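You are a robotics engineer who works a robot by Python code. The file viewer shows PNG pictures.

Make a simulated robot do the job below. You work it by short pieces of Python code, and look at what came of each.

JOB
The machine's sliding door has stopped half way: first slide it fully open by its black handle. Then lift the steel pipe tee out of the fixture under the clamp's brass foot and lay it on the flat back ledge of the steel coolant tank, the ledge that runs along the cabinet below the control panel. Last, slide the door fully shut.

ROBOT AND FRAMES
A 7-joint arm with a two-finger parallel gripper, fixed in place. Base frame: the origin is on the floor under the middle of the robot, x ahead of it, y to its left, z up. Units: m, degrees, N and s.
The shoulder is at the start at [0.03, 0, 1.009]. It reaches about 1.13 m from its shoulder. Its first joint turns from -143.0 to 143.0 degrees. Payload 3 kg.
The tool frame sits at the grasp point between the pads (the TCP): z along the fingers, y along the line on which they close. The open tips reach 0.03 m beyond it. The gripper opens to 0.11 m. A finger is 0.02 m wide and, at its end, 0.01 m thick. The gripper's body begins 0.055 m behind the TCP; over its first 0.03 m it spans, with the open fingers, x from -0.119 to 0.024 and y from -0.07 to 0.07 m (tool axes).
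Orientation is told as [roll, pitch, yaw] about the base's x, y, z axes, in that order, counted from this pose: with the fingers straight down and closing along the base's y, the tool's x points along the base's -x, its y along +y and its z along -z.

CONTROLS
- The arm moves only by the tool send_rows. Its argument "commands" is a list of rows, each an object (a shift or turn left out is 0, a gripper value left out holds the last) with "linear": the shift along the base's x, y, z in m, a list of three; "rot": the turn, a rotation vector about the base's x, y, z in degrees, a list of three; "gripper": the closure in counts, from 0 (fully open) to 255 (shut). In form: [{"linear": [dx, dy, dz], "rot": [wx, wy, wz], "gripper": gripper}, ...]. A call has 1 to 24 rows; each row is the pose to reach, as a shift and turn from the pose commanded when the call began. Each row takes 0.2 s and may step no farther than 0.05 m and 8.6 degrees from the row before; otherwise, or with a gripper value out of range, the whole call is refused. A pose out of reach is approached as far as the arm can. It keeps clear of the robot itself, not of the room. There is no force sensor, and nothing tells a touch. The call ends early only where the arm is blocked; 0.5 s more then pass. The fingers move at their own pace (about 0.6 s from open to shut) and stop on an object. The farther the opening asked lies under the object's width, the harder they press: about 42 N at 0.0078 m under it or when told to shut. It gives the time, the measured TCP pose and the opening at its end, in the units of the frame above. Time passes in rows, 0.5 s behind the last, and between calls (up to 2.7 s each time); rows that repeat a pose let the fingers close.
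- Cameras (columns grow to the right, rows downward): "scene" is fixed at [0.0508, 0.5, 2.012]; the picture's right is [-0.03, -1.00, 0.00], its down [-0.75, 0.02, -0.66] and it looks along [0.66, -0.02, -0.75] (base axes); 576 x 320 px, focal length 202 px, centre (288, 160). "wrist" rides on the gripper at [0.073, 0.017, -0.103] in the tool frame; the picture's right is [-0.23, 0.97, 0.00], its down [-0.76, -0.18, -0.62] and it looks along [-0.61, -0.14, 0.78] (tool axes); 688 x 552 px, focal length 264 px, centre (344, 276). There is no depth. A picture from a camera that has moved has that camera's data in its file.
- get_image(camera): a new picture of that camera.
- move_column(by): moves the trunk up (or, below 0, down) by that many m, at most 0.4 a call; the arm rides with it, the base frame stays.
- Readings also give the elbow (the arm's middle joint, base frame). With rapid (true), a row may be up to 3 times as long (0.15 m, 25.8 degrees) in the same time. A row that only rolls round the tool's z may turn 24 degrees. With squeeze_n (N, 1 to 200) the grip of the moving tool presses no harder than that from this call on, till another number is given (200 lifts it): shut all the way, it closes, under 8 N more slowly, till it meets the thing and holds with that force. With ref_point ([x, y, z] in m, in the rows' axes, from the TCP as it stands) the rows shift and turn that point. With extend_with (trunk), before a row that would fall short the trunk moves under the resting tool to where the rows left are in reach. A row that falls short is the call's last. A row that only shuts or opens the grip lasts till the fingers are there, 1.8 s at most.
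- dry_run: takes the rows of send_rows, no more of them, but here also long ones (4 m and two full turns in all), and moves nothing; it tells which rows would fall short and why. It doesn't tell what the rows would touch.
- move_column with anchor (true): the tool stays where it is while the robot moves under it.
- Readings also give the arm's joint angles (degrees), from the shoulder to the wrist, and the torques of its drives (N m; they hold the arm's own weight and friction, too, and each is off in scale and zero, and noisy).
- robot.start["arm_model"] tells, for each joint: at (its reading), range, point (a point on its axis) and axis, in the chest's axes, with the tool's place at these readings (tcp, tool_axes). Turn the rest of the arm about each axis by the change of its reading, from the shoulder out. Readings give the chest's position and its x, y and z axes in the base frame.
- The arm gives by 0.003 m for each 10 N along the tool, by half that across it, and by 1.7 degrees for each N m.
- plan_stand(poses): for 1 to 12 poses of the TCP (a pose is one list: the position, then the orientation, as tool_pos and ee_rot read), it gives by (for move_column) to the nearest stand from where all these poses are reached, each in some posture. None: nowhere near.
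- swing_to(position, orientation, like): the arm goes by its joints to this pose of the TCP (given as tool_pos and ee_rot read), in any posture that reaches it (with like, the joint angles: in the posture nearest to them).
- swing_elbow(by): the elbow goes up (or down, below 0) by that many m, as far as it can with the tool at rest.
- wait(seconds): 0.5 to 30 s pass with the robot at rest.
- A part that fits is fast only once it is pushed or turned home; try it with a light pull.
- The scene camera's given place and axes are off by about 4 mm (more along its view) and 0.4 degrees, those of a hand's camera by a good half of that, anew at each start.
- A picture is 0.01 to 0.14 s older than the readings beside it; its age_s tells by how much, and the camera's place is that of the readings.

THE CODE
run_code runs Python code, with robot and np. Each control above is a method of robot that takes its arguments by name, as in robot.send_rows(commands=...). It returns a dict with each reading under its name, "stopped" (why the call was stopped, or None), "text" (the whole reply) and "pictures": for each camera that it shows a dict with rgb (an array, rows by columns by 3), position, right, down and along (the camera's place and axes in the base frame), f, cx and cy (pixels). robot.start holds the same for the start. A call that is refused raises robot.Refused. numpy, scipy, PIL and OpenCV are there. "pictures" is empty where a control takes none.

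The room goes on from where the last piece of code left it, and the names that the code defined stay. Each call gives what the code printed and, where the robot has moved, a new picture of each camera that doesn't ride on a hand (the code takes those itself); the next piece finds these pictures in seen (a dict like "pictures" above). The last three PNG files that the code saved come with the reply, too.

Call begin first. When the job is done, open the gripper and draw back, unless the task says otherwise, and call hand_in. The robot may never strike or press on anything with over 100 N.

Request:
begin()

```text
The code runs in /workdir/runs/start0.
t: 0.0
tool_pos: [0.3697, -0.0203, 1.4275]
ee_rot: [-0.1, 0.0, 0.0]
gripper_width: 0.1099
joint angles: [1.8, -0.3, 0.7, 16.1, -1.5, 38.8, -2.4]
joint torques: [0.48, -10.01, -0.47, -4.95, 0.07, -0.1, -0.05]
elbow: [0.1321, -0.0115, 1.6332]
trunk travel left (down, up): [-0.387, 0.103]
chest position: [0.0015, 0.0003, 1.0939]
chest axes: [[1.0, 0.0, -0.0003], [0.0, 1.0, 0.0], [0.0003, 0.0, 1.0]]
at 0 s; pictures: scene
```

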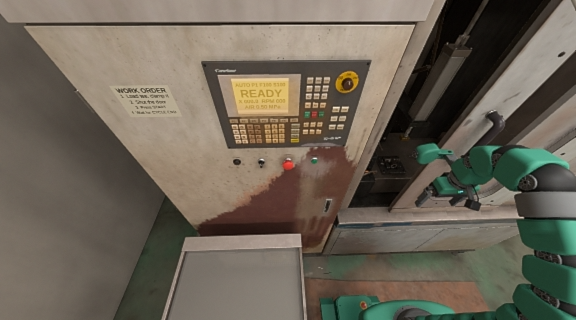

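```python
from PIL import Image
import json
print({k:v for k,v in robot.start.items() if k not in('pictures',)})
def save(p,name,s=2):
    im=Image.fromarray(p['rgb']); im=im.resize((im.width*s,im.height*s),Image.LANCZOS); im.save(name)
r=robot.get_image(camera='wrist'); print(r.keys()); w=r['pictures']['wrist']; print({k:v for k,v in w.items() if k!='rgb'})
save(w,'w.png',2)
r=robot.get_image(camera='scene'); s=r['pictures']['scene']; print({k:v for k,v in s.items() if k!='rgb'})
save(s,'s.png',3)
```

```text
{'stopped': None, 'text': 't: 0.0\ntool_pos: [0.3697, -0.0203, 1.4275]\nee_rot: [-0.1, 0.0, 0.0]\ngripper_width: 0.1099\njoint angles: [1.8, -0.3, 0.7, 16.1, -1.5, 38.8, -2.4]\njoint torques: [0.48, -10.01, -0.47, -4.95, 0.07, -0.1, -0.05]\nelbow: [0.1321, -0.0115, 1.6332]\ntrunk travel left (down, up): [-0.387, 0.103]\nchest position: [0.0015, 0.0003, 1.0939]\nchest axes: [[1.0, 0.0, -0.0003], [0.0, 1.0, 0.0], [0.0003, 0.0, 1.0]]', 't': 0.0, 'tool_pos': [0.3697, -0.0203, 1.4275], 'ee_rot': [-0.1, 0.0, 0.0], 'gripper_width': 0.1099, 'joint angles': [1.8, -0.3, 0.7, 16.1, -1.5, 38.8, -2.4], 'joint torques': [0.48, -10.01, -0.47, -4.95, 0.07, -0.1, -0.05], 'elbow': [0.1321, -0.0115, 1.6332], 'trunk travel left (down, up)': [-0.387, 0.103], 'chest position': [0.0015, 0.0003, 1.0939], 'chest axes': [[1.0, 0.0, -0.0003], [0.0, 1.0, 0.0], [0.0003, 0.0, 1.0]], 'arm_model': {'at': [1.78, -0.34, 0.67, 16.12, -1.51, 38.84, -2.44], 'range': [[-141.0, 141.0], [-24.0, 37.0], [-36.0, 36.0], [-17.0, 37.0], [-164.0, 164.0], [-39.0, 39.0], [-172.0, 172.0]], 'point': [[0.0297, 0.0, -0.0865], [0.0284, 0.0, 0.1424], [0.0258, -0.0007, 0.2863], [0.1332, -0.0099, 0.538], [0.1976, -0.0127, 0.5702], [0.3694, -0.02, 0.527], [0.3694, -0.02, 0.467]], 'axis': [[0.0003, 0.0, -1.0], [0.0931, 2.9986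, 0.0], [1.9987, -0.0621, 0.0357], [0.1225, 3.997, 0.094], [0.8939, -0.0379, 0.4467], [0.1271, 2.9973, -0.0001], [0.0003, 0.0, -1.0]], 'slides': [False, False, False, False, False, False, False], 'tcp': [0.3695, -0.02, 0.332], 'tool_axes': [[-1.0, -0.0002, -0.0003], [-0.0002, 1.0, 0.0], [0.0003, 0.0, -1.0]]}}
dict_keys(['stopped', 'text', 'taken', 'pictures'])
{'position': array([ 0.2959, -0.0028,  1.5297]), 'right': array([ 2.277e-01,  9.738e-01, -9.000e-04]), 'down': array([ 0.7624, -0.1776,  0.6223]), 'along': array([ 0.6058, -0.1423, -0.7828]), 'f': 263.5, 'cx': 344.0, 'cy': 276.0, 'age_s': 0.13}
{'position': array([0.0508, 0.5   , 2.012 ]), 'right': array([-0.0314, -0.9995,  0.    ]), 'down': array([-0.7529,  0.0237, -0.6577]), 'along': array([ 0.6573, -0.0207, -0.7533]), 'f': 201.5, 'cx': 288.0, 'cy': 160.0, 'age_s': 0.129}
at 0 s; pictures: w.png, s.png
```

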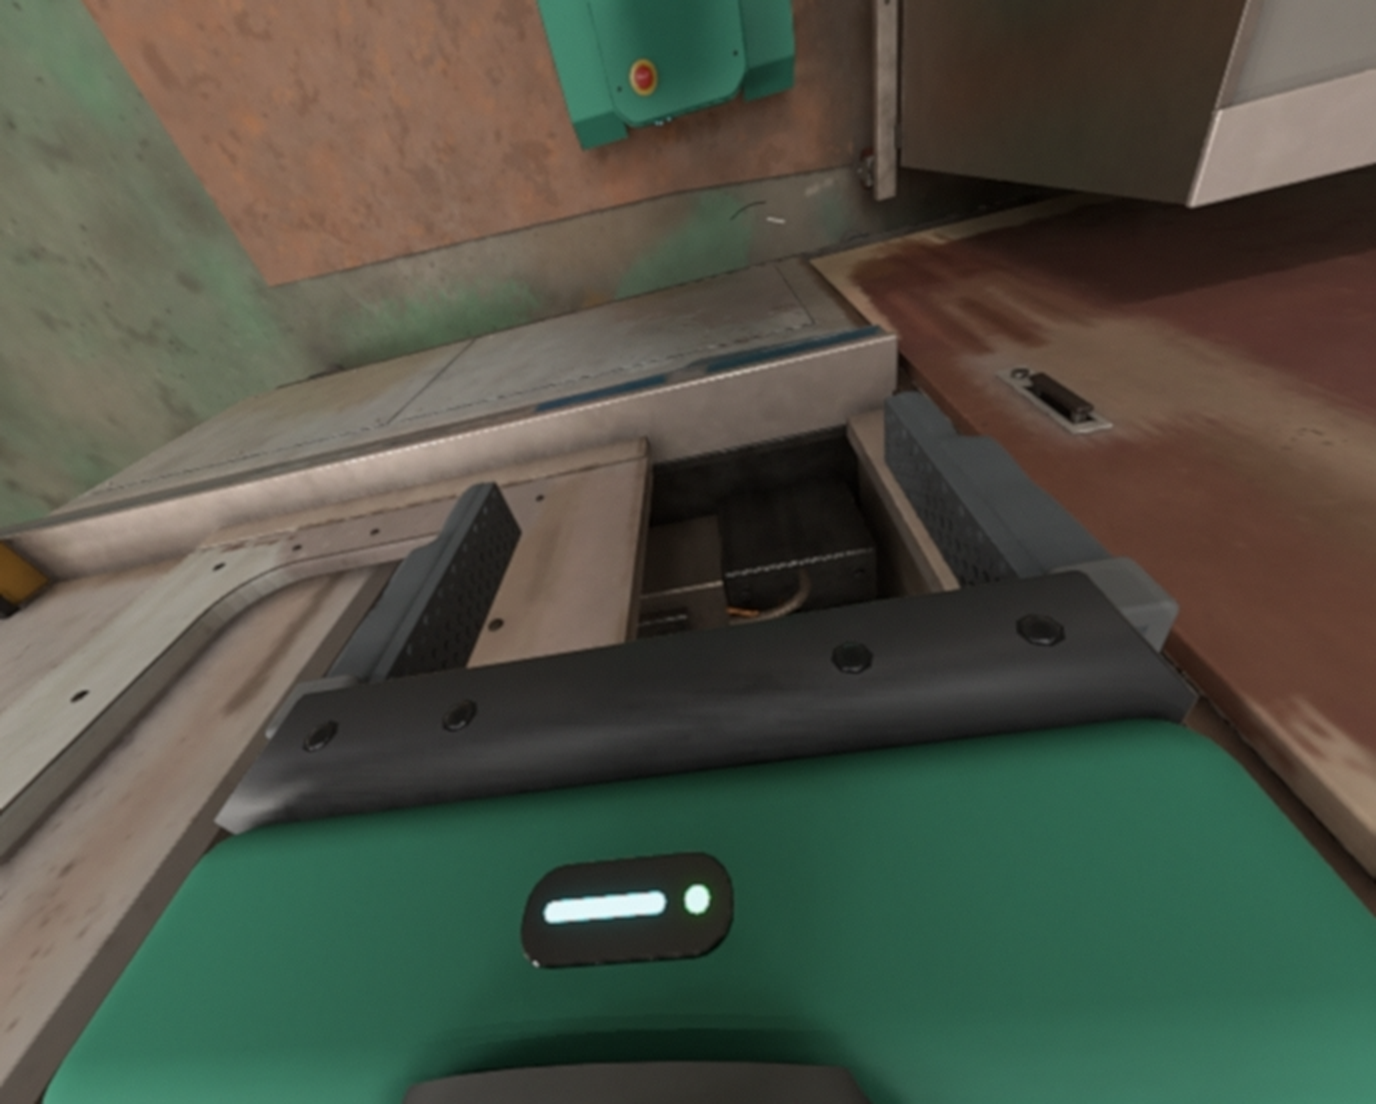

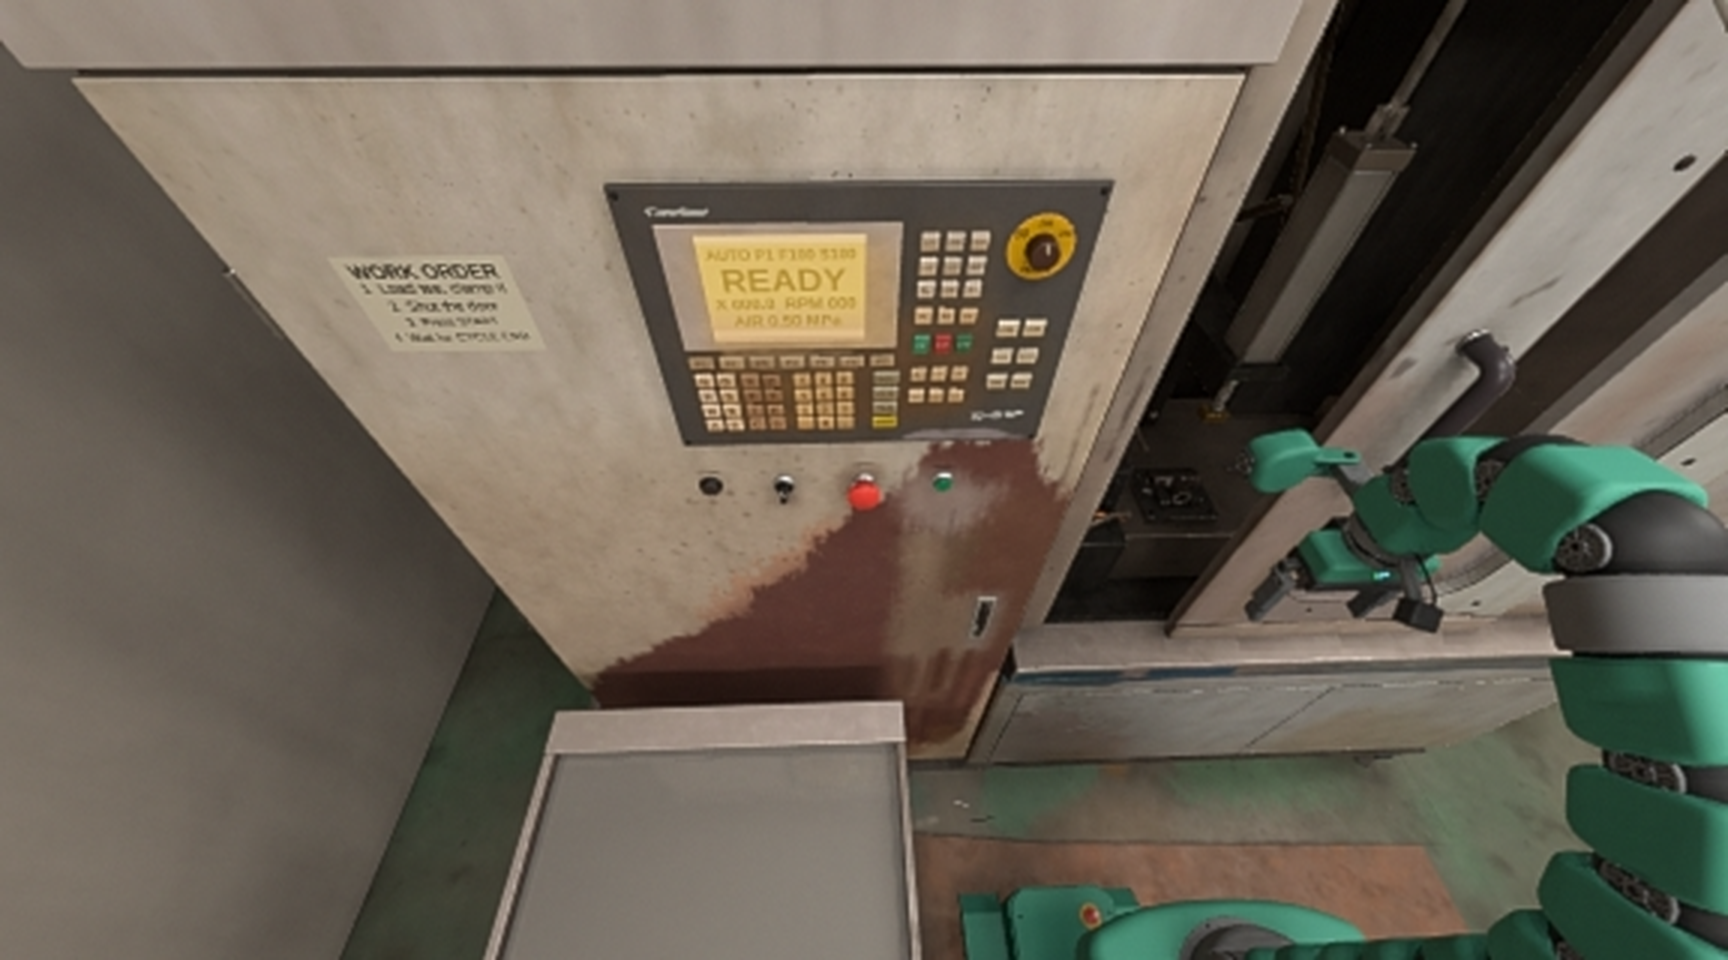

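```python
from scipy.spatial.transform import Rotation as Rot
import cv2
R0=np.array([[-1,0,0],[0,1,0],[0,0,-1.]])
def e2R(e): return Rot.from_euler('xyz',e,degrees=True).as_matrix()@R0
def R2e(R): return Rot.from_matrix(R@R0.T).as_euler('xyz',degrees=True)
def ray(p,u,v):
    d=np.array(p['along'])+(u-p['cx'])/p['f']*np.array(p['right'])+(v-p['cy'])/p['f']*np.array(p['down'])
    return np.array(p['position']),d/np.linalg.norm(d)
def proj(p,X):
    d=np.array(X)-np.array(p['position']); a=d@np.array(p['along'])
    return np.array([p['cx']+p['f']*(d@np.array(p['right']))/a,p['cy']+p['f']*(d@np.array(p['down']))/a])
def hit(p,u,v,ax,val):
    o,d=ray(p,u,v); t=(val-o[ax])/d[ax]; return o+t*d
def tri(obs):
    A=np.zeros((3,3));b=np.zeros(3)
    for p,u,v in obs:
        o,d=ray(p,u,v); M=np.eye(3)-np.outer(d,d); A+=M; b+=M@o
    X=np.linalg.solve(A,b)
    return X,[np.round(proj(p,X)-[u,v],1) for p,u,v in obs]
def crop(p,name,u0,v0,u1,v1,s=4,gamma=1.0,grid=0):
    a=p['rgb'][v0:v1,u0:u1].astype(float)/255
    a=(a**gamma*255).astype(np.uint8)
    a=cv2.resize(a,None,fx=s,fy=s,interpolation=cv2.INTER_CUBIC)
    if grid:
        for u in range((u0//grid+1)*grid,u1,grid):
            x=int((u-u0)*s); cv2.line(a,(x,0),(x,8),(255,255,0),1); cv2.putText(a,str(u),(x+2,18),0,0.4,(255,255,0),1)
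        for v in range((v0//grid+1)*grid,v1,grid):
            y=int((v-v0)*s); cv2.line(a,(0,y),(8,y),(255,255,0),1); cv2.putText(a,str(v),(10,y+4),0,0.4,(255,255,0),1)
    Image.fromarray(a).save(name)
P={}
P['w0']=w;P['s0']=s
st=dict(robot.start)
cur={'p':np.array(st['tool_pos']),'R':e2R(st['ee_rot'])}
def show(r):
    print({k:r.get(k) for k in ['stopped','t','tool_pos','ee_rot','gripper_width','joint angles','joint torques','elbow','trunk travel left (down, up)']})
def rows_to(p,R,step=0.03,astep=6,frm=None):
    p0,Ra=(cur['p'],cur['R']) if frm is None else frm
    dp=np.array(p)-p0; rv=Rot.from_matrix(R@Ra.T).as_rotvec(degrees=True)
    n=int(max(1,np.ceil(np.linalg.norm(dp)/step),np.ceil(np.linalg.norm(rv)/astep)))
    return [{'linear':(dp*i/n).tolist(),'rot':(rv*i/n).tolist()} for i in range(1,n+1)]
crop(s,'c.png',340,60,576,260,6,0.7,20)
for e,p in [([0,-45,0],[0.40,-0.02,1.43]),([0,-90,0],[0.45,-0.2,1.43]),([0,-90,0],[0.58,-0.28,1.40])]:
    r=robot.dry_run(commands=rows_to(p,e2R(e),0.04,8)); print(r['text'])
print(robot.plan_stand(poses=[[0.58,-0.28,1.4,0,-90,0],[0.58,-0.58,1.4,0,-90,0],[0.58,0.02,1.4,0,-90,0]])['text'])
```

```text
every row is in reach
every row is in reach
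would fall short: row 12 (row 12: joint 3 at its end (1 is at the shoulder); short by 0.017 m and 4.0 degrees; another posture of the arm reaches the last pose; with extend_with the robot looks for a place from which the rows are in reach)
by: 0.0
at 0 s; pictures: scene, c.png
```

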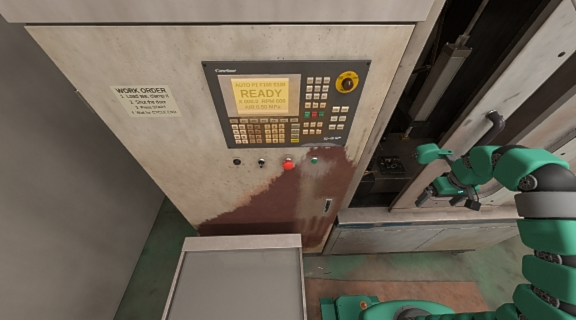

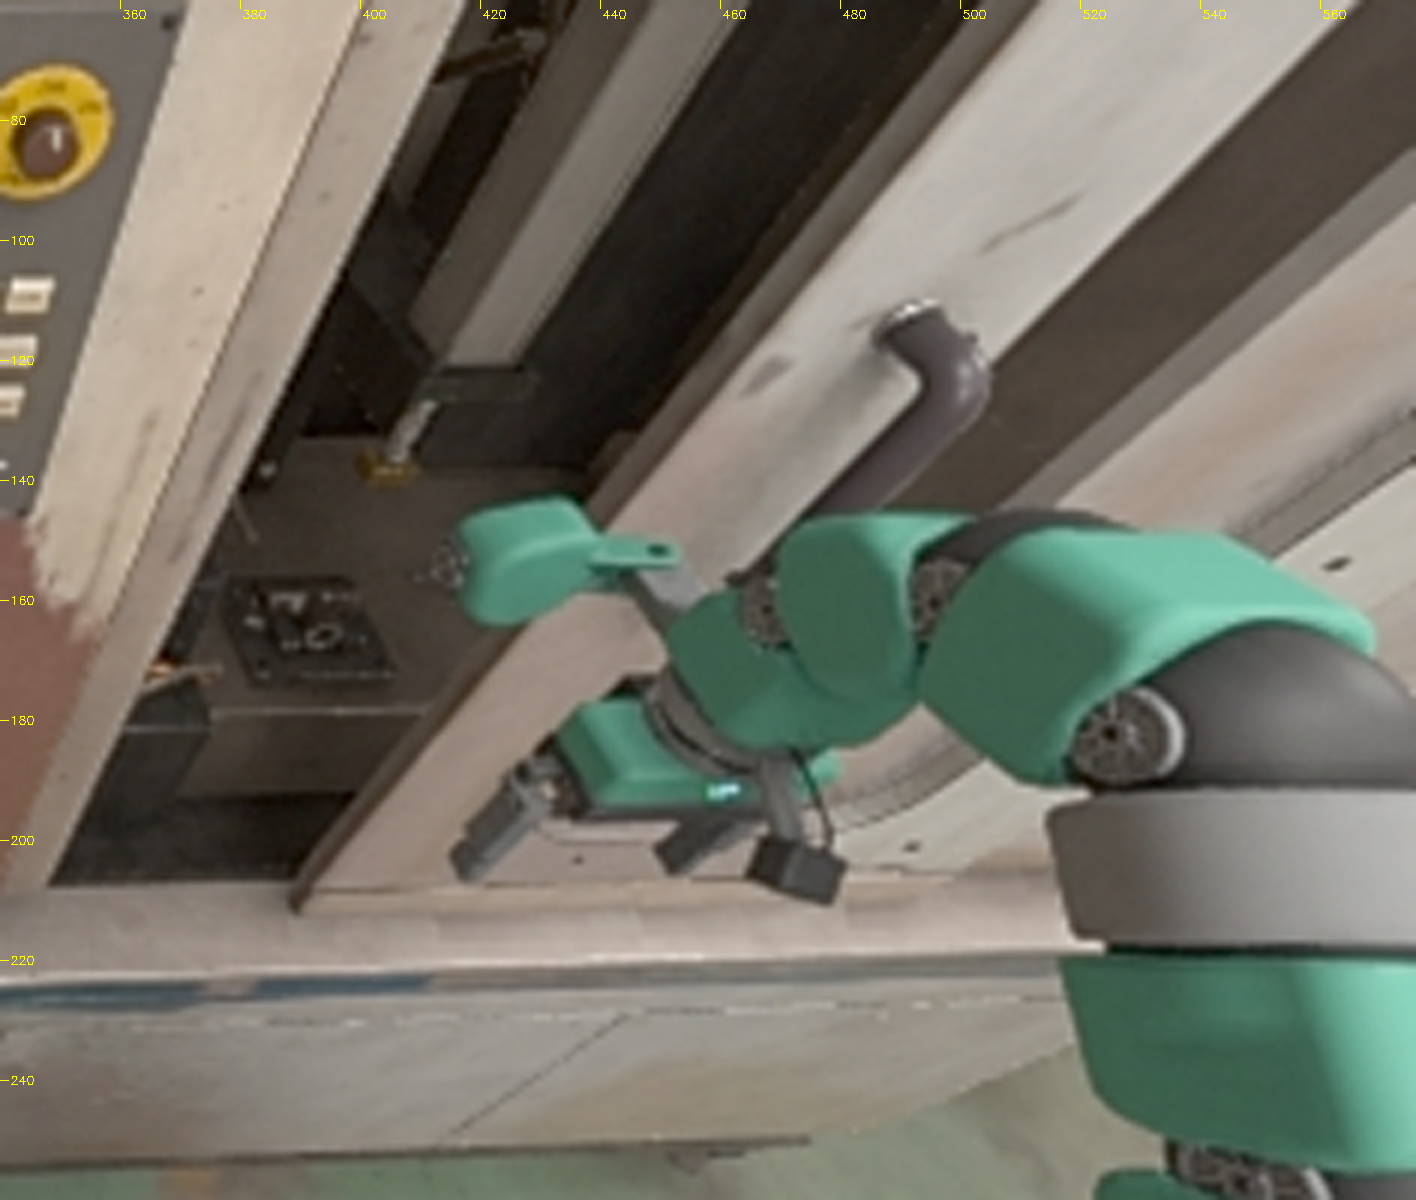

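```python
am=robot.start['arm_model']
def FK(q,chest=None):
    # returns joint points, TCP, R in base
    chest=np.array(last['chest position']) if chest is None else np.array(chest)
    T=np.eye(4); Ts=[]; pts=[]
    for i in range(7):
        a=np.array(am['axis'][i]); p=np.array(am['point'][i])
        pts.append(T[:3,:3]@p+T[:3,3]+chest)
        Rm=Rot.from_rotvec(a*np.radians(q[i]-am['at'][i])).as_matrix()
        M=np.eye(4);M[:3,:3]=Rm;M[:3,3]=p-Rm@p
        T=T@M; Ts.append(T.copy())
    tcp=T[:3,:3]@np.array(am['tcp'])+T[:3,3]+chest
    R=T[:3,:3]@np.array(am['tool_axes']).T
    return np.array(pts),tcp,R,Ts
last=st
LOG=[]
def upd(r):
    global last
    last=r; LOG.append(r)
def sync():
    cur['p']=np.array(last['tool_pos']);cur['R']=e2R(last['ee_rot'])
def go(p,R=None,step=0.03,astep=6,grip=None,verbose=True,**kw):
    R=cur['R'] if R is None else (e2R(R) if np.shape(R)==(3,) else R)
    p=np.array(p,float)
    allrows=rows_to(p,R,step,astep); n=len(allrows)
    p0,Ra=cur['p'].copy(),cur['R'].copy()
    poses=[(p0+np.array(x['linear']),Rot.from_rotvec(x['rot'],degrees=True).as_matrix()@Ra) for x in allrows]
    return path(poses,grip,verbose,**kw)
def mkrows(poses,grip=None):
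    rows=[]
    for pp,RR in poses:
        d={'linear':(pp-cur['p']).tolist(),'rot':Rot.from_matrix(RR@cur['R'].T).as_rotvec(degrees=True).tolist()}
        if grip is not None: d['gripper']=grip
        rows.append(d)
    return rows
def path(poses,grip=None,verbose=True,**kw):
    for i in range(0,len(poses),24):
        ch=poses[i:i+24]
        r=robot.send_rows(commands=mkrows(ch,grip),**kw); upd(r)
        cur['p'],cur['R']=ch[-1][0].copy(),ch[-1][1].copy()
        err=np.linalg.norm(np.array(r['tool_pos'])-cur['p'])
        if r['stopped'] or 'short' in r['text']:
            print('STOP',r['text']); sync(); return r
    if verbose: show(r); print('err',np.round(np.array(r['tool_pos'])-cur['p'],4))
    return r
def snap(name,cam='wrist',s=2,gamma=1.0):
    p=robot.get_image(camera=cam)['pictures'][cam]; p['q']=last['joint angles']; p['tcp']=last['tool_pos']; p['e']=last['ee_rot']; p['chest']=last['chest position']; P[name]=p
    if s: crop(p,name+'.png',0,0,p['rgb'].shape[1],p['rgb'].shape[0],s,gamma,50)
    return p
r=go([0.38,-0.02,1.43],[0,-45,0]); print(r['text'])
snap('w1',gamma=0.8); snap('s1','scene',0)
print(FK(last['joint angles'])[:2])
```

```text
{'stopped': None, 't': 2.8, 'tool_pos': [0.3796, -0.021, 1.4299], 'ee_rot': [0.4, -45.0, -0.2], 'gripper_width': 0.1099, 'joint angles': [3.8, -10.0, 2.5, 28.2, -2.3, 17.3, -2.4], 'joint torques': [0.69, -4.8, -0.47, -6.55, 0.08, -0.91, 0.01], 'elbow': [-0.0236, -0.0148, 1.5977], 'trunk travel left (down, up)': [-0.387, 0.103]}
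err [-0.0004 -0.001  -0.0001]
t: 2.8
tool_pos: [0.3796, -0.021, 1.4299]
ee_rot: [0.4, -45.0, -0.2]
gripper_width: 0.1099
joint angles: [3.8, -10.0, 2.5, 28.2, -2.3, 17.3, -2.4]
joint torques: [0.69, -4.8, -0.47, -6.55, 0.08, -0.91, 0.01]
elbow: [-0.0236, -0.0148, 1.5977]
joints allow a turn about the tool's z of: [230.0, -220.0]
trunk travel left (down, up): [-0.387, 0.103]
chest position: [0.0013, 0.0003, 1.0939]
chest axes: [[1.0, 0.0, -0.0001], [0.0, 1.0, 0.0], [0.0001, 0.0, 1.0]]
(array([[ 3.10000000e-02,  3.00000000e-04,  1.00740000e+00],
       [ 2.97007652e-02,  3.43402348e-04,  1.23630000e+00],
       [-4.21683143e-02,  4.33146162e-03,  1.36093302e+00],
       [-7.09054527e-02, -1.56042790e-02,  1.63250076e+00],
       [ 5.29674698e-04, -1.79759348e-02,  1.64163519e+00],
       [ 1.48662575e-01, -1.85800781e-02,  1.54421317e+00],
       [ 1.91385321e-01, -1.82443332e-02,  1.50208653e+00]]), array([ 0.28758171, -0.01748921,  1.40737278]))
at 3 s; pictures: scene, w1.png
```

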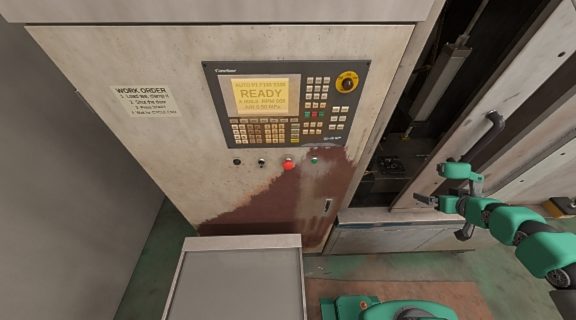

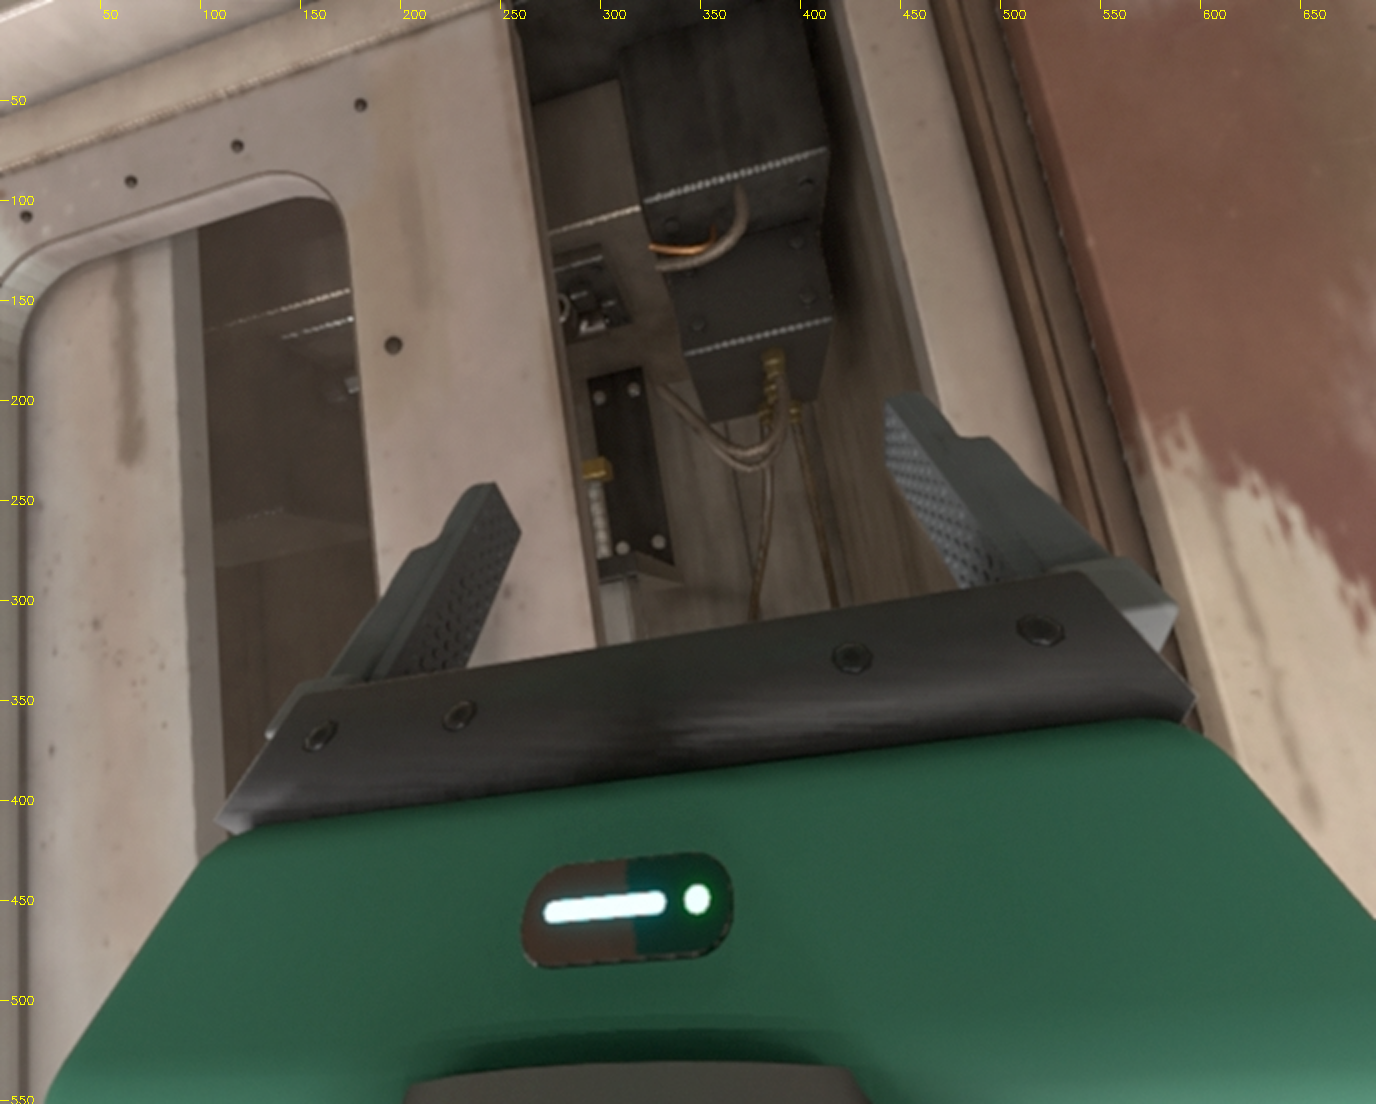

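```python
r=go([0.40,-0.15,1.43],[0,-80,0]); snap('w2',gamma=0.8); snap('s2','scene',0)
r=go([0.40,-0.28,1.40],[0,-80,-15]); snap('w3',gamma=0.8); snap('s3','scene',0)
```

```text
{'stopped': None, 't': 4.4, 'tool_pos': [0.4015, -0.1501, 1.4304], 'ee_rot': [-1.2, -79.9, 1.2], 'gripper_width': 0.1099, 'joint angles': [51.9, -8.9, 33.0, 35.8, -26.5, 3.3, -28.8], 'joint torques': [0.39, -4.94, 0.32, -2.88, 0.3, -1.08, 0.03], 'elbow': [-0.0685, -0.1314, 1.4804], 'trunk travel left (down, up)': [-0.387, 0.103]}
err [ 0.0015 -0.0001  0.0004]
{'stopped': None, 't': 5.9, 'tool_pos': [0.4019, -0.2792, 1.3983], 'ee_rot': [1.2, -80.1, -16.0], 'gripper_width': 0.1099, 'joint angles': [57.4, -5.6, 30.2, 35.1, -27.7, -0.2, -29.9], 'joint torques': [-0.03, -7.04, 0.03, -4.78, 0.07, -0.66, 0.0], 'elbow': [-0.0506, -0.1617, 1.4766], 'trunk travel left (down, up)': [-0.387, 0.103]}
err [ 0.0019  0.0008 -0.0017]
at 6 s; pictures: scene, w2.png, w3.png
```

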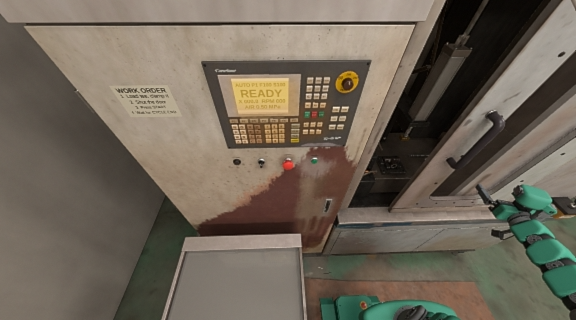

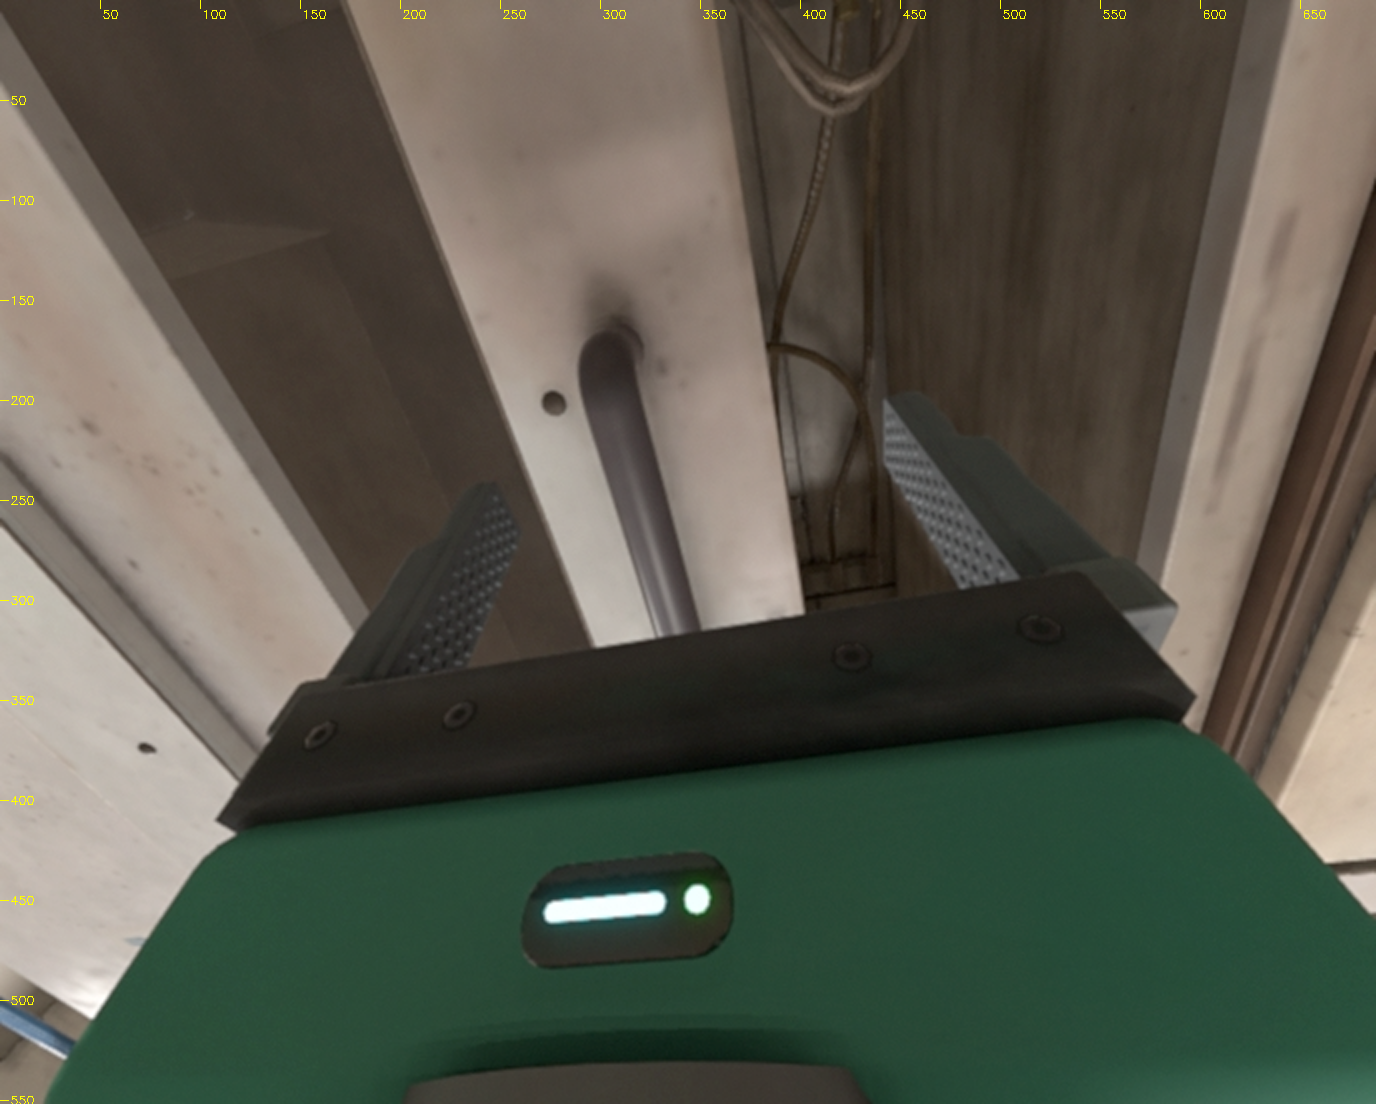

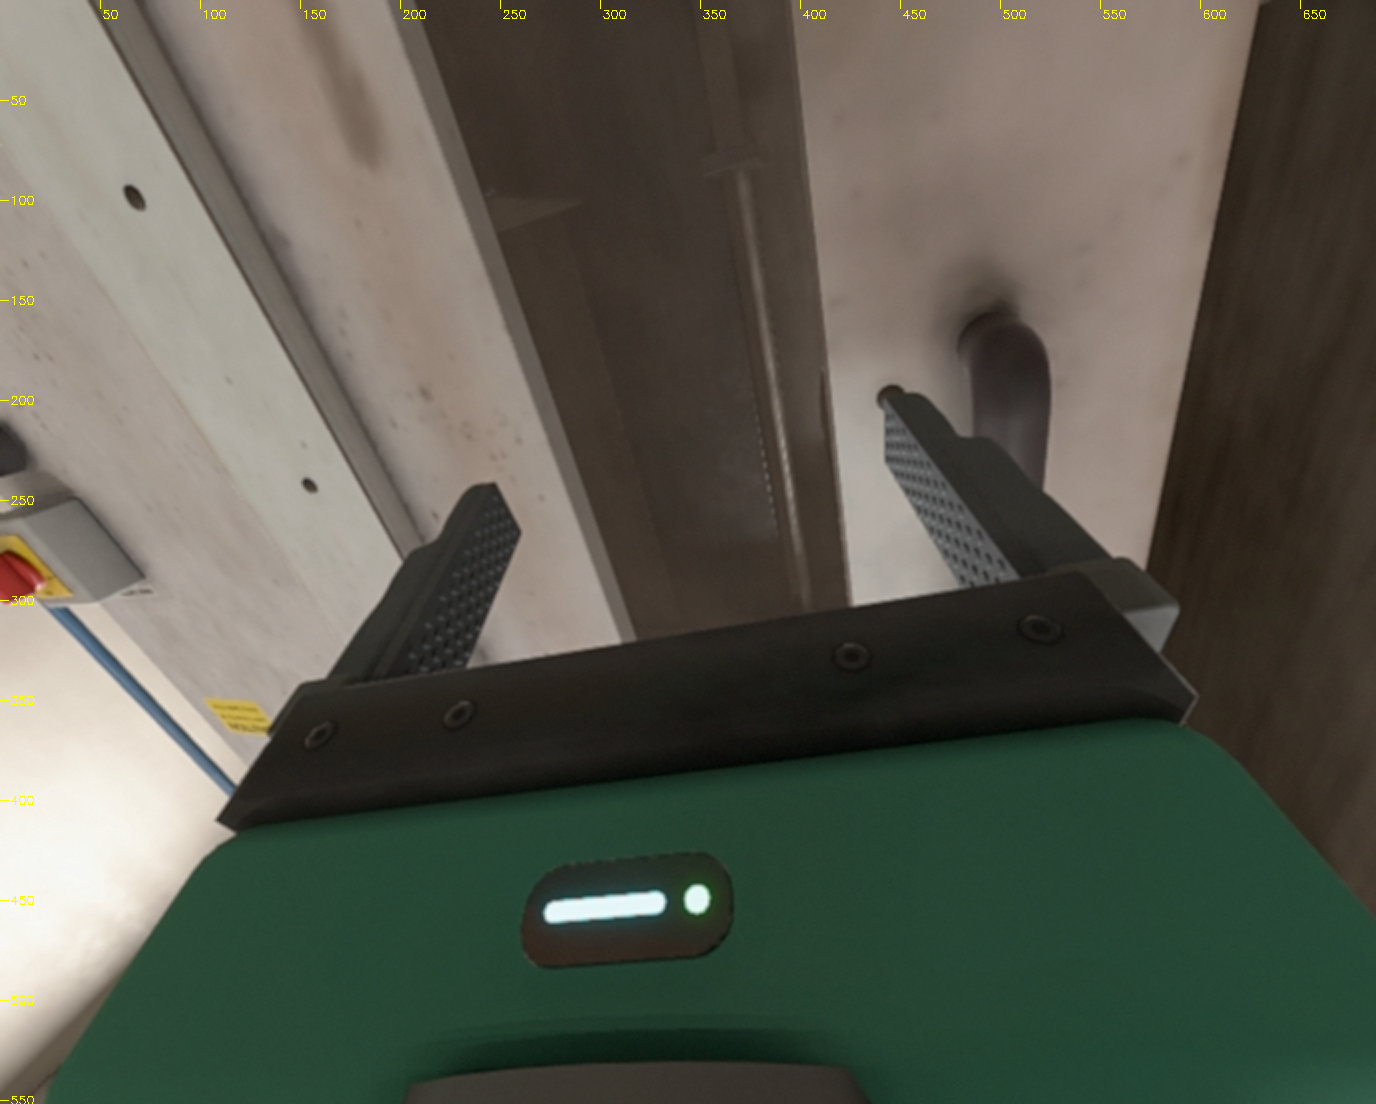

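```python
crop(P['s3'],'c.png',340,60,576,260,6,0.7,20)
print('screw',tri([(P['w2'],277,201.5),(P['w3'],445,198.5)]))
print('handle foot',tri([(P['w2'],309,171),(P['w3'],494,169)]))
def plane(p,a,b):
    o,d1=ray(p,*a);_,d2=ray(p,*b);n=np.cross(d1,d2);n/=np.linalg.norm(n);return n,n@o
def line2(pl,z):
    A=np.array([n[:2] for n,c in pl]);b=np.array([c-n[2]*z for n,c in pl]);return np.linalg.lstsq(A,b,rcond=None)[0]
pl=[plane(P['w2'],(305,200),(340,315)),plane(P['w3'],(505.5,195),(504,215))]
for z in (1.35,1.4,1.45): print(z,line2(pl,z))
pl=[plane(P['w2'],(358,0),(402,305)),plane(P['w3'],(628,0),(574,282))]
for z in (1.2,1.35,1.5): print('edge',z,line2(pl,z))
```

```text
screw (array([ 0.57015844, -0.22937235,  1.42161844]), [array([-0. ,  0.3]), array([ 0.1, -0.3])])
handle foot (array([ 0.57067241, -0.18731188,  1.40073299]), [array([-0.1,  1.6]), array([ 0.6, -1.8])])
1.35 [ 0.51603929 -0.18741481]
1.4 [ 0.51933692 -0.18754208]
1.45 [ 0.52263454 -0.18766936]
edge 1.2 [ 0.58141563 -0.11276213]
edge 1.35 [ 0.57534479 -0.11345069]
edge 1.5 [ 0.56927395 -0.11413925]
at 6 s; pictures: c.png
```

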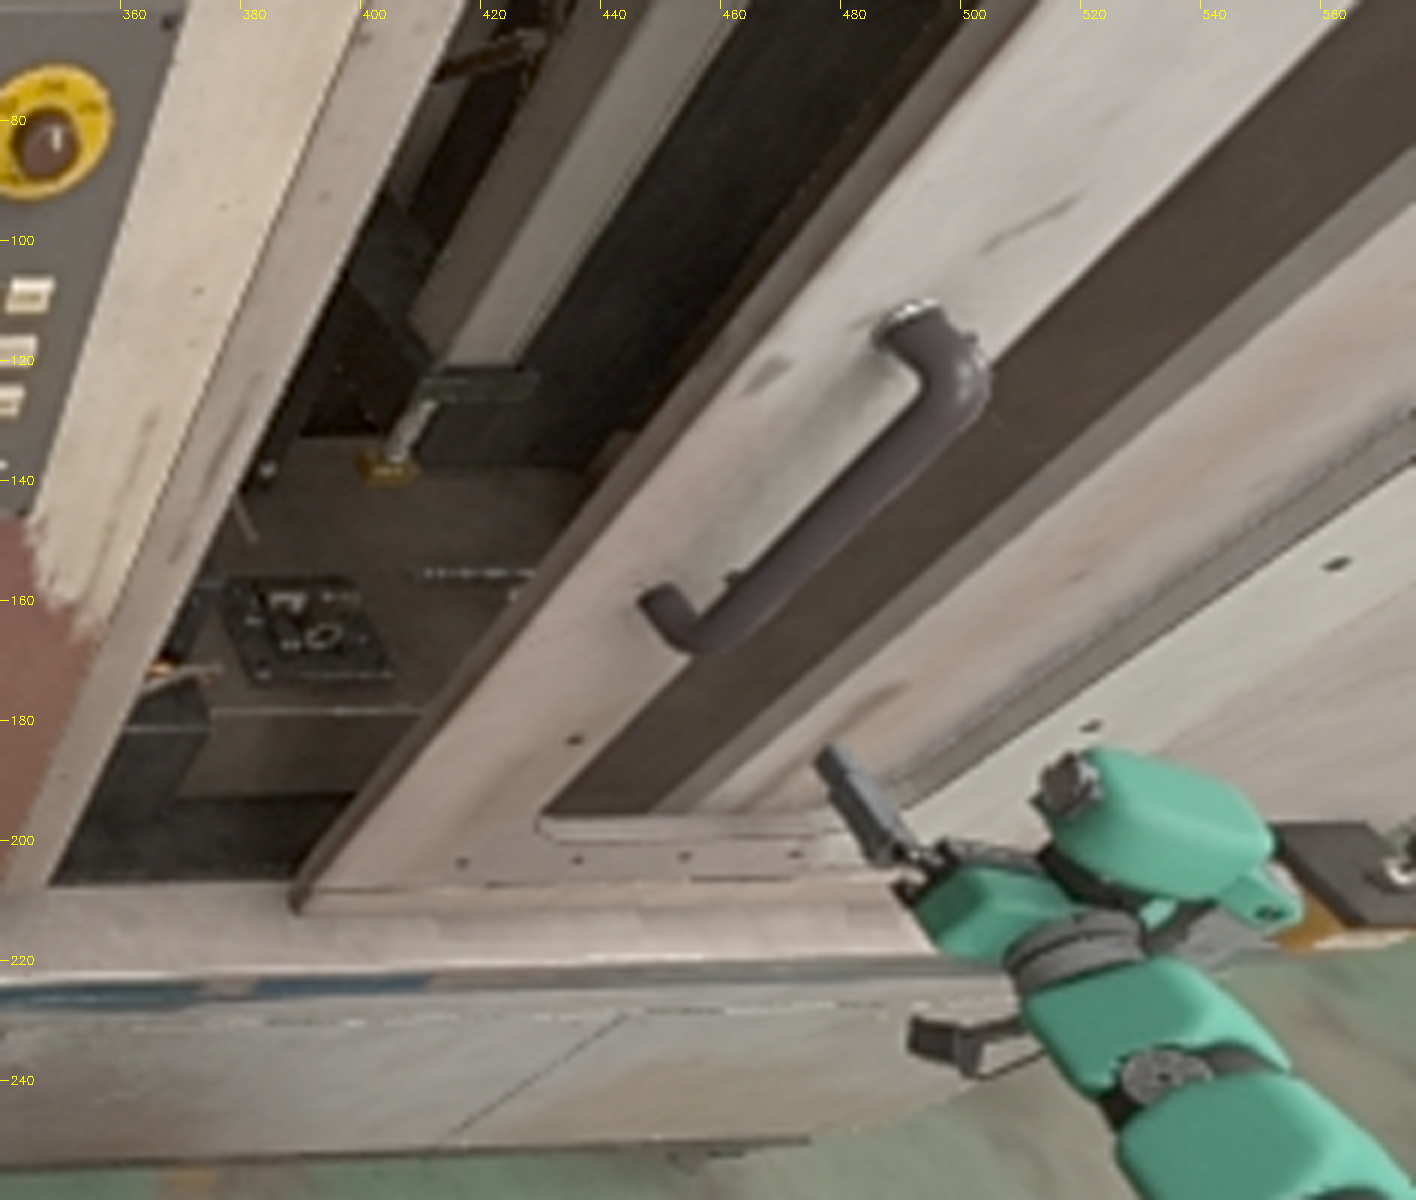

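```python
S=P['s3']
print('screw',tri([(P['w2'],277,201.5),(P['w3'],445,198.5),(S,462,156.2)]))
print('foot',tri([(P['w2'],309,171),(P['w3'],494,169),(S,450,160)]))
print('top',hit(S,492,113.5,0,0.571))
pl=[plane(P['w2'],(305,200),(340,315)),plane(S,(461,163.5),(495,129))]
for z in (1.42,1.5,1.6): print(z,line2(pl,z))
# door screws: bottom row
sc=[(417,203.7),(436.2,203.3),(454,202.7),(472.7,202.3)]
ww=[(180.5,52),(118.7,73),(65.7,90.7),(13,108)]
for a,b in zip(sc,ww): print(tri([(S,*a),(P['w1'],*b)]))
print(tri([(S,435.7,183.3),(P['w1'],196.7,172.5),(P['w0'],248,312.5)]))
print(tri([(S,521.7,181),(P['w3'],67.3,99)]))
print(tri([(S,562.8,154),(P['w3'],155,242.5)]))
print(tri([(S,417,203.7),(P['w1'],180.5,52),(P['w0'],270,249)]))
print('door bottom corner',hit(S,390,211.5,0,0.571), 'jamb', hit(S,348.5,207.5,2,0.98))
```

```text
screw (array([ 0.57075893, -0.22521747,  1.4179666 ]), [array([ 2.6, -4.1]), array([ 4.4, -4.9]), array([ 3.5, -0.7])])
foot (array([ 0.57013162, -0.18428974,  1.39774625]), [array([ 1.8, -2.1]), array([ 4.8, -6. ]), array([ 2.4, -0.8])])
top [ 0.571      -0.17563285  1.6204958 ]
1.42 [ 0.53669796 -0.19135507]
1.5 [ 0.53663802 -0.1903073 ]
1.6 [ 0.53656309 -0.1889976 ]
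(array([ 0.59412761, -0.25119135,  0.99533932]), [array([ 0.9, -0.9]), array([ 0.5, -5.1])])
(array([ 0.58243636, -0.35054532,  1.01255921]), [array([ 1.8, -0.7]), array([ 3. , -4.9])])
(array([ 0.5570665 , -0.41305532,  1.0524223 ]), [array([2.2, 0.1]), array([ 6.2, -2.2])])
(array([ 0.53716659, -0.47816069,  1.08268054]), [array([1.8, 0.7]), array([7.3, 0.5])])
(array([ 0.5758878 , -0.22981023,  1.22069591]), [array([ 2.5, -0.6]), array([ 1.9, -4.5]), array([2.8, 0. ])])
(array([ 0.55833229, -0.62134685,  1.23590085]), [array([2.8, 0.8]), array([ 7.2, -4.1])])
(array([ 0.5615318 , -0.6279735 ,  1.41798975]), [array([2.9, 0.9]), array([ 4.8, -3.1])])
(array([ 0.59324513, -0.25295733,  0.99376099]), [array([ 1.1, -0.6]), array([-1. , -6.1]), array([1.2, 1.1])])
door bottom corner [ 0.571      -0.10317723  0.94443735] jamb [0.58522713 0.14187685 0.98      ]
at 6 s; pictures: none, as the robot has not moved
```

```python
def yaw_line(p,a,b):
    n,c=plane(p,a,b); d=np.cross(n,[0,0,1]); d/=np.linalg.norm(d); d*=np.sign(d[1]); return np.degrees(np.arctan2(-d[0],d[1]))
print('w0 sill front',yaw_line(P['w0'],(448,167.5),(10,268)))
print('w0 floor',yaw_line(P['w0'],(403,127.5),(139,193)))
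print('w0 mat',yaw_line(P['w0'],(430,83),(136,143.5)))
print('w1 screws',yaw_line(P['w1'],(180.5,52),(13,108)))
print('scene cab top',yaw_line(S,(25,25.7),(415,23.7)))
print('scene floor',yaw_line(S,(340,254.2),(474,250)))
print('scene tank',yaw_line(S,(185,237.3),(301,234)))
print('scene panel',yaw_line(S,(228,148.3),(345,146.5)))
print(tri([(P['w1'],196.7,172.5),(P['w0'],248,312.5)]))
for e in ([0,-90,0],[0,-80,0],[0,-70,0]):
  for z in (1.45,1.5,1.55):
    print(e,z,robot.plan_stand(poses=[[0.525,y,z]+e for y in (-0.5,-0.4,-0.3,-0.187,-0.05,0.08)])['text'])
```

```text
w0 sill front 0.00039984176607165
w0 floor -0.4285278362631651
w0 mat -3.400476372216242
w1 screws -0.2362065095312565
scene cab top -0.8533399114109298
scene floor -0.1154303019450037
scene tank -0.1634571499429432
scene panel -0.5617755266306633
(array([ 0.55837564, -0.22077503,  1.23887983]), [array([ 0.1, -0. ]), array([-0., -0.])])
[0, -90, 0] 1.45 by: 0.0
[0, -90, 0] 1.5 by: 0.0
[0, -90, 0] 1.55 by: 0.1
[0, -80, 0] 1.45 by: 0.0
[0, -80, 0] 1.5 by: 0.1
[0, -80, 0] 1.55 by: 0.1
[0, -70, 0] 1.45 by: 0.1
[0, -70, 0] 1.5 by: 0.1
[0, -70, 0] 1.55 by: 0.1
at 6 s; pictures: scene
```

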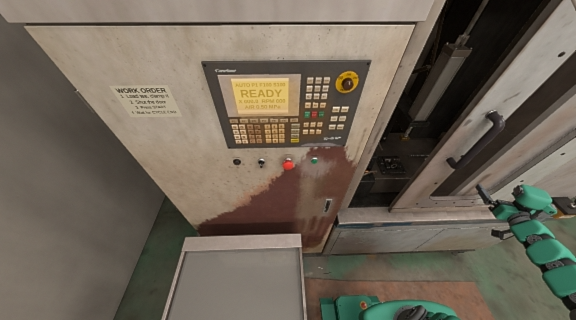

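```python
from scipy.optimize import least_squares
def rx(a): c,s=np.cos(a),np.sin(a); return np.array([[1,0,0],[0,c,-s],[0,s,c]])
def ry(a): c,s=np.cos(a),np.sin(a); return np.array([[c,0,s],[0,1,0],[-s,0,c]])
def rz(a): c,s=np.cos(a),np.sin(a); return np.array([[c,-s,0],[s,c,0],[0,0,1]])
def FK(q,cz=None):
    cz=last['chest position'][2] if cz is None else cz
    q=np.radians(q); p=np.array([0.031,0.0003,cz-0.0865]); R=rz(-q[0]); pts=[p.copy()]
    seq=[(0.085,ry,q[1]),(0.072,ry,q[1]),(0.072,ry,q[1]),(0.072,rx,q[2]),(0.072,rx,q[2]),(0.072,ry,q[3]),(0.072,ry,q[3]),(0.072,ry,q[3]),(0.072,ry,q[3]),(0.072,rz,q[4]),(0.063,ry,q[5]),(0.072,ry,q[5]),(0.072,ry,q[5]),(0.06,rz,q[6])]
    for L,f,a in seq:
        p=p+R[:,2]*L; pts.append(p.copy()); R=R@f(a)
    p=p+R[:,2]*0.135
    return np.array(pts),p,R
for r in [st]+LOG:
    pts,p,R=FK(r['joint angles'],r['chest position'][2])
    print(np.round(p-r['tool_pos'],4),np.round(Rot.from_matrix(R@e2R(r['ee_rot']).T).as_rotvec(degrees=True),1),np.round(pts[9]-r['elbow'],4))
```

```text
[ 0.0023  0.0004 -0.0016] [ 0.2 -0.1 -0. ] [ 0.0034  0.0015 -0.0012]
[0.0015 0.0007 0.0003] [ 0.1 -0.4  0. ] [-0.0028 -0.0001 -0.0022]
[ 0.0004 -0.0003 -0.0025] [ 0.1 -0.1 -0.1] [ 0.0008 -0.0008 -0.0017]
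[-0.0003  0.0009 -0.002 ] [-0.1 -0.   0. ] [0.0007 0.0014 0.0027]
at 6 s; pictures: none, as the robot has not moved
```

```python
lo=np.array([r[0] for r in am['range']]);hi=np.array([r[1] for r in am['range']])
def IK(p,R,q0,cz=None,w=1e-3):
    R=e2R(R) if np.shape(R)==(3,) else R
    sc=np.array([1,3,2,4,1,3,1])
    def f(q):
        _,pp,RR=FK(q,cz)
        return np.r_[(pp-p)*10,Rot.from_matrix(RR@R.T).as_rotvec()*2,w*np.radians(q-q0)*sc]
    s_=least_squares(f,np.clip(q0,lo+1e-3,hi-1e-3),bounds=(lo,hi))
    return s_.x,np.linalg.norm(s_.fun[:3])/10,np.degrees(np.linalg.norm(s_.fun[3:6])/2)
def dry(wps):
    poses=[(np.array(p,float),e2R(e) if np.shape(e)==(3,) else e) for p,e in wps]
    return robot.dry_run(commands=mkrows(poses))['text']
for e in ([0,-90,0],[0,-80,0]):
    print(dry([([0.44,-0.187,1.47],e),([0.515,-0.187,1.47],e),([0.515,-0.35,1.47],e),([0.515,-0.5,1.47],e),([0.515,-0.55,1.47],e)]))
q0=np.array(last['joint angles'])
for cz in (1.094,0.95,0.85,0.75):
  for y in (0.1,-0.187,-0.45):
    q,a,b=IK([0.515,y,1.48],[0,-90,0],np.array([-np.degrees(np.arctan2(y,0.3)),0,0,20,0,0,0]),cz); print(cz,y,q.round(0),round(a,3),round(b,1))
```

```text
every row is in reach
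every row is in reach
1.094 0.1 [-20.  -6. -15.  33.  24.  -6.   6.] 0.0 0.0
1.094 -0.187 [ 25.  -5.  28.  31. -32.  -2. -22.] 0.0 0.0
1.094 -0.45 [ 20.   3.  31.  15.  26.  15. -85.] 0.0 0.0
0.95 0.1 [ -6.  -6. -11.  25.   8.   3.  14.] 0.0 0.0
0.95 -0.187 [  9.  -5.  19.  23.  -8.   5. -29.] 0.0 0.0
0.95 -0.45 [ 35.   8.  16.  10.  48.  21. -67.] 0.0 0.0
0.85 0.1 [-4. -4. -7. 18. -1. 10. 16.] 0.0 0.0
0.85 -0.187 [  7.  -2.  12.  16.   7.  12. -30.] 0.0 0.0
0.85 -0.45 [ 60.  15.   3.  -2.  67.  25. -35.] 0.004 1.3
0.75 0.1 [ -9.   1.  -4.   8. -11.  19.  14.] 0.0 0.0
0.75 -0.187 [ 23.   4.   5.   4.  27.  22. -23.] 0.0 0.0
0.75 -0.45 [ 58.  14.   2.  -2.  63.  22. -31.] 0.041 12.1
at 6 s; pictures: scene
```

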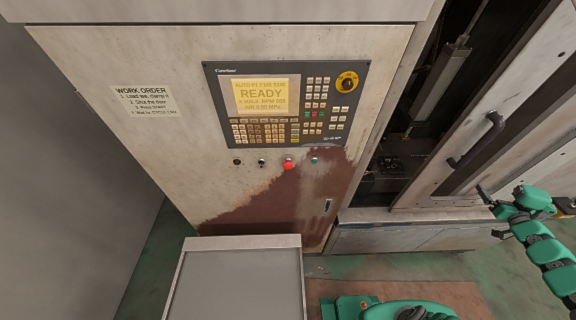

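```python
r=go([0.43,-0.187,1.47],[0,-90,0]); p=snap('w4',gamma=0.8)
for z in (1.42,1.45,1.47): print(z,proj(p,[0.52,-0.187,z]))
print(proj(p,[0.570,-0.229,1.4216]))
```

```text
{'stopped': None, 't': 7.4, 'tool_pos': [0.4289, -0.187, 1.4683], 'ee_rot': [39.9, -89.6, -40.4], 'gripper_width': 0.1099, 'joint angles': [46.2, -7.0, 36.1, 34.3, -30.1, 0.9, -32.5], 'joint torques': [0.84, -9.16, -1.62, -3.05, 0.1, -0.99, -0.03], 'elbow': [-0.0478, -0.1793, 1.4575], 'trunk travel left (down, up)': [-0.387, 0.103]}
err [-0.0011  0.     -0.0017]
1.42 [327.66594813 124.32791864]
1.45 [339.0003029  171.24249444]
1.47 [345.41547204 197.79583117]
[282.12811919 129.72086663]
at 7 s; pictures: scene, w4.png
```

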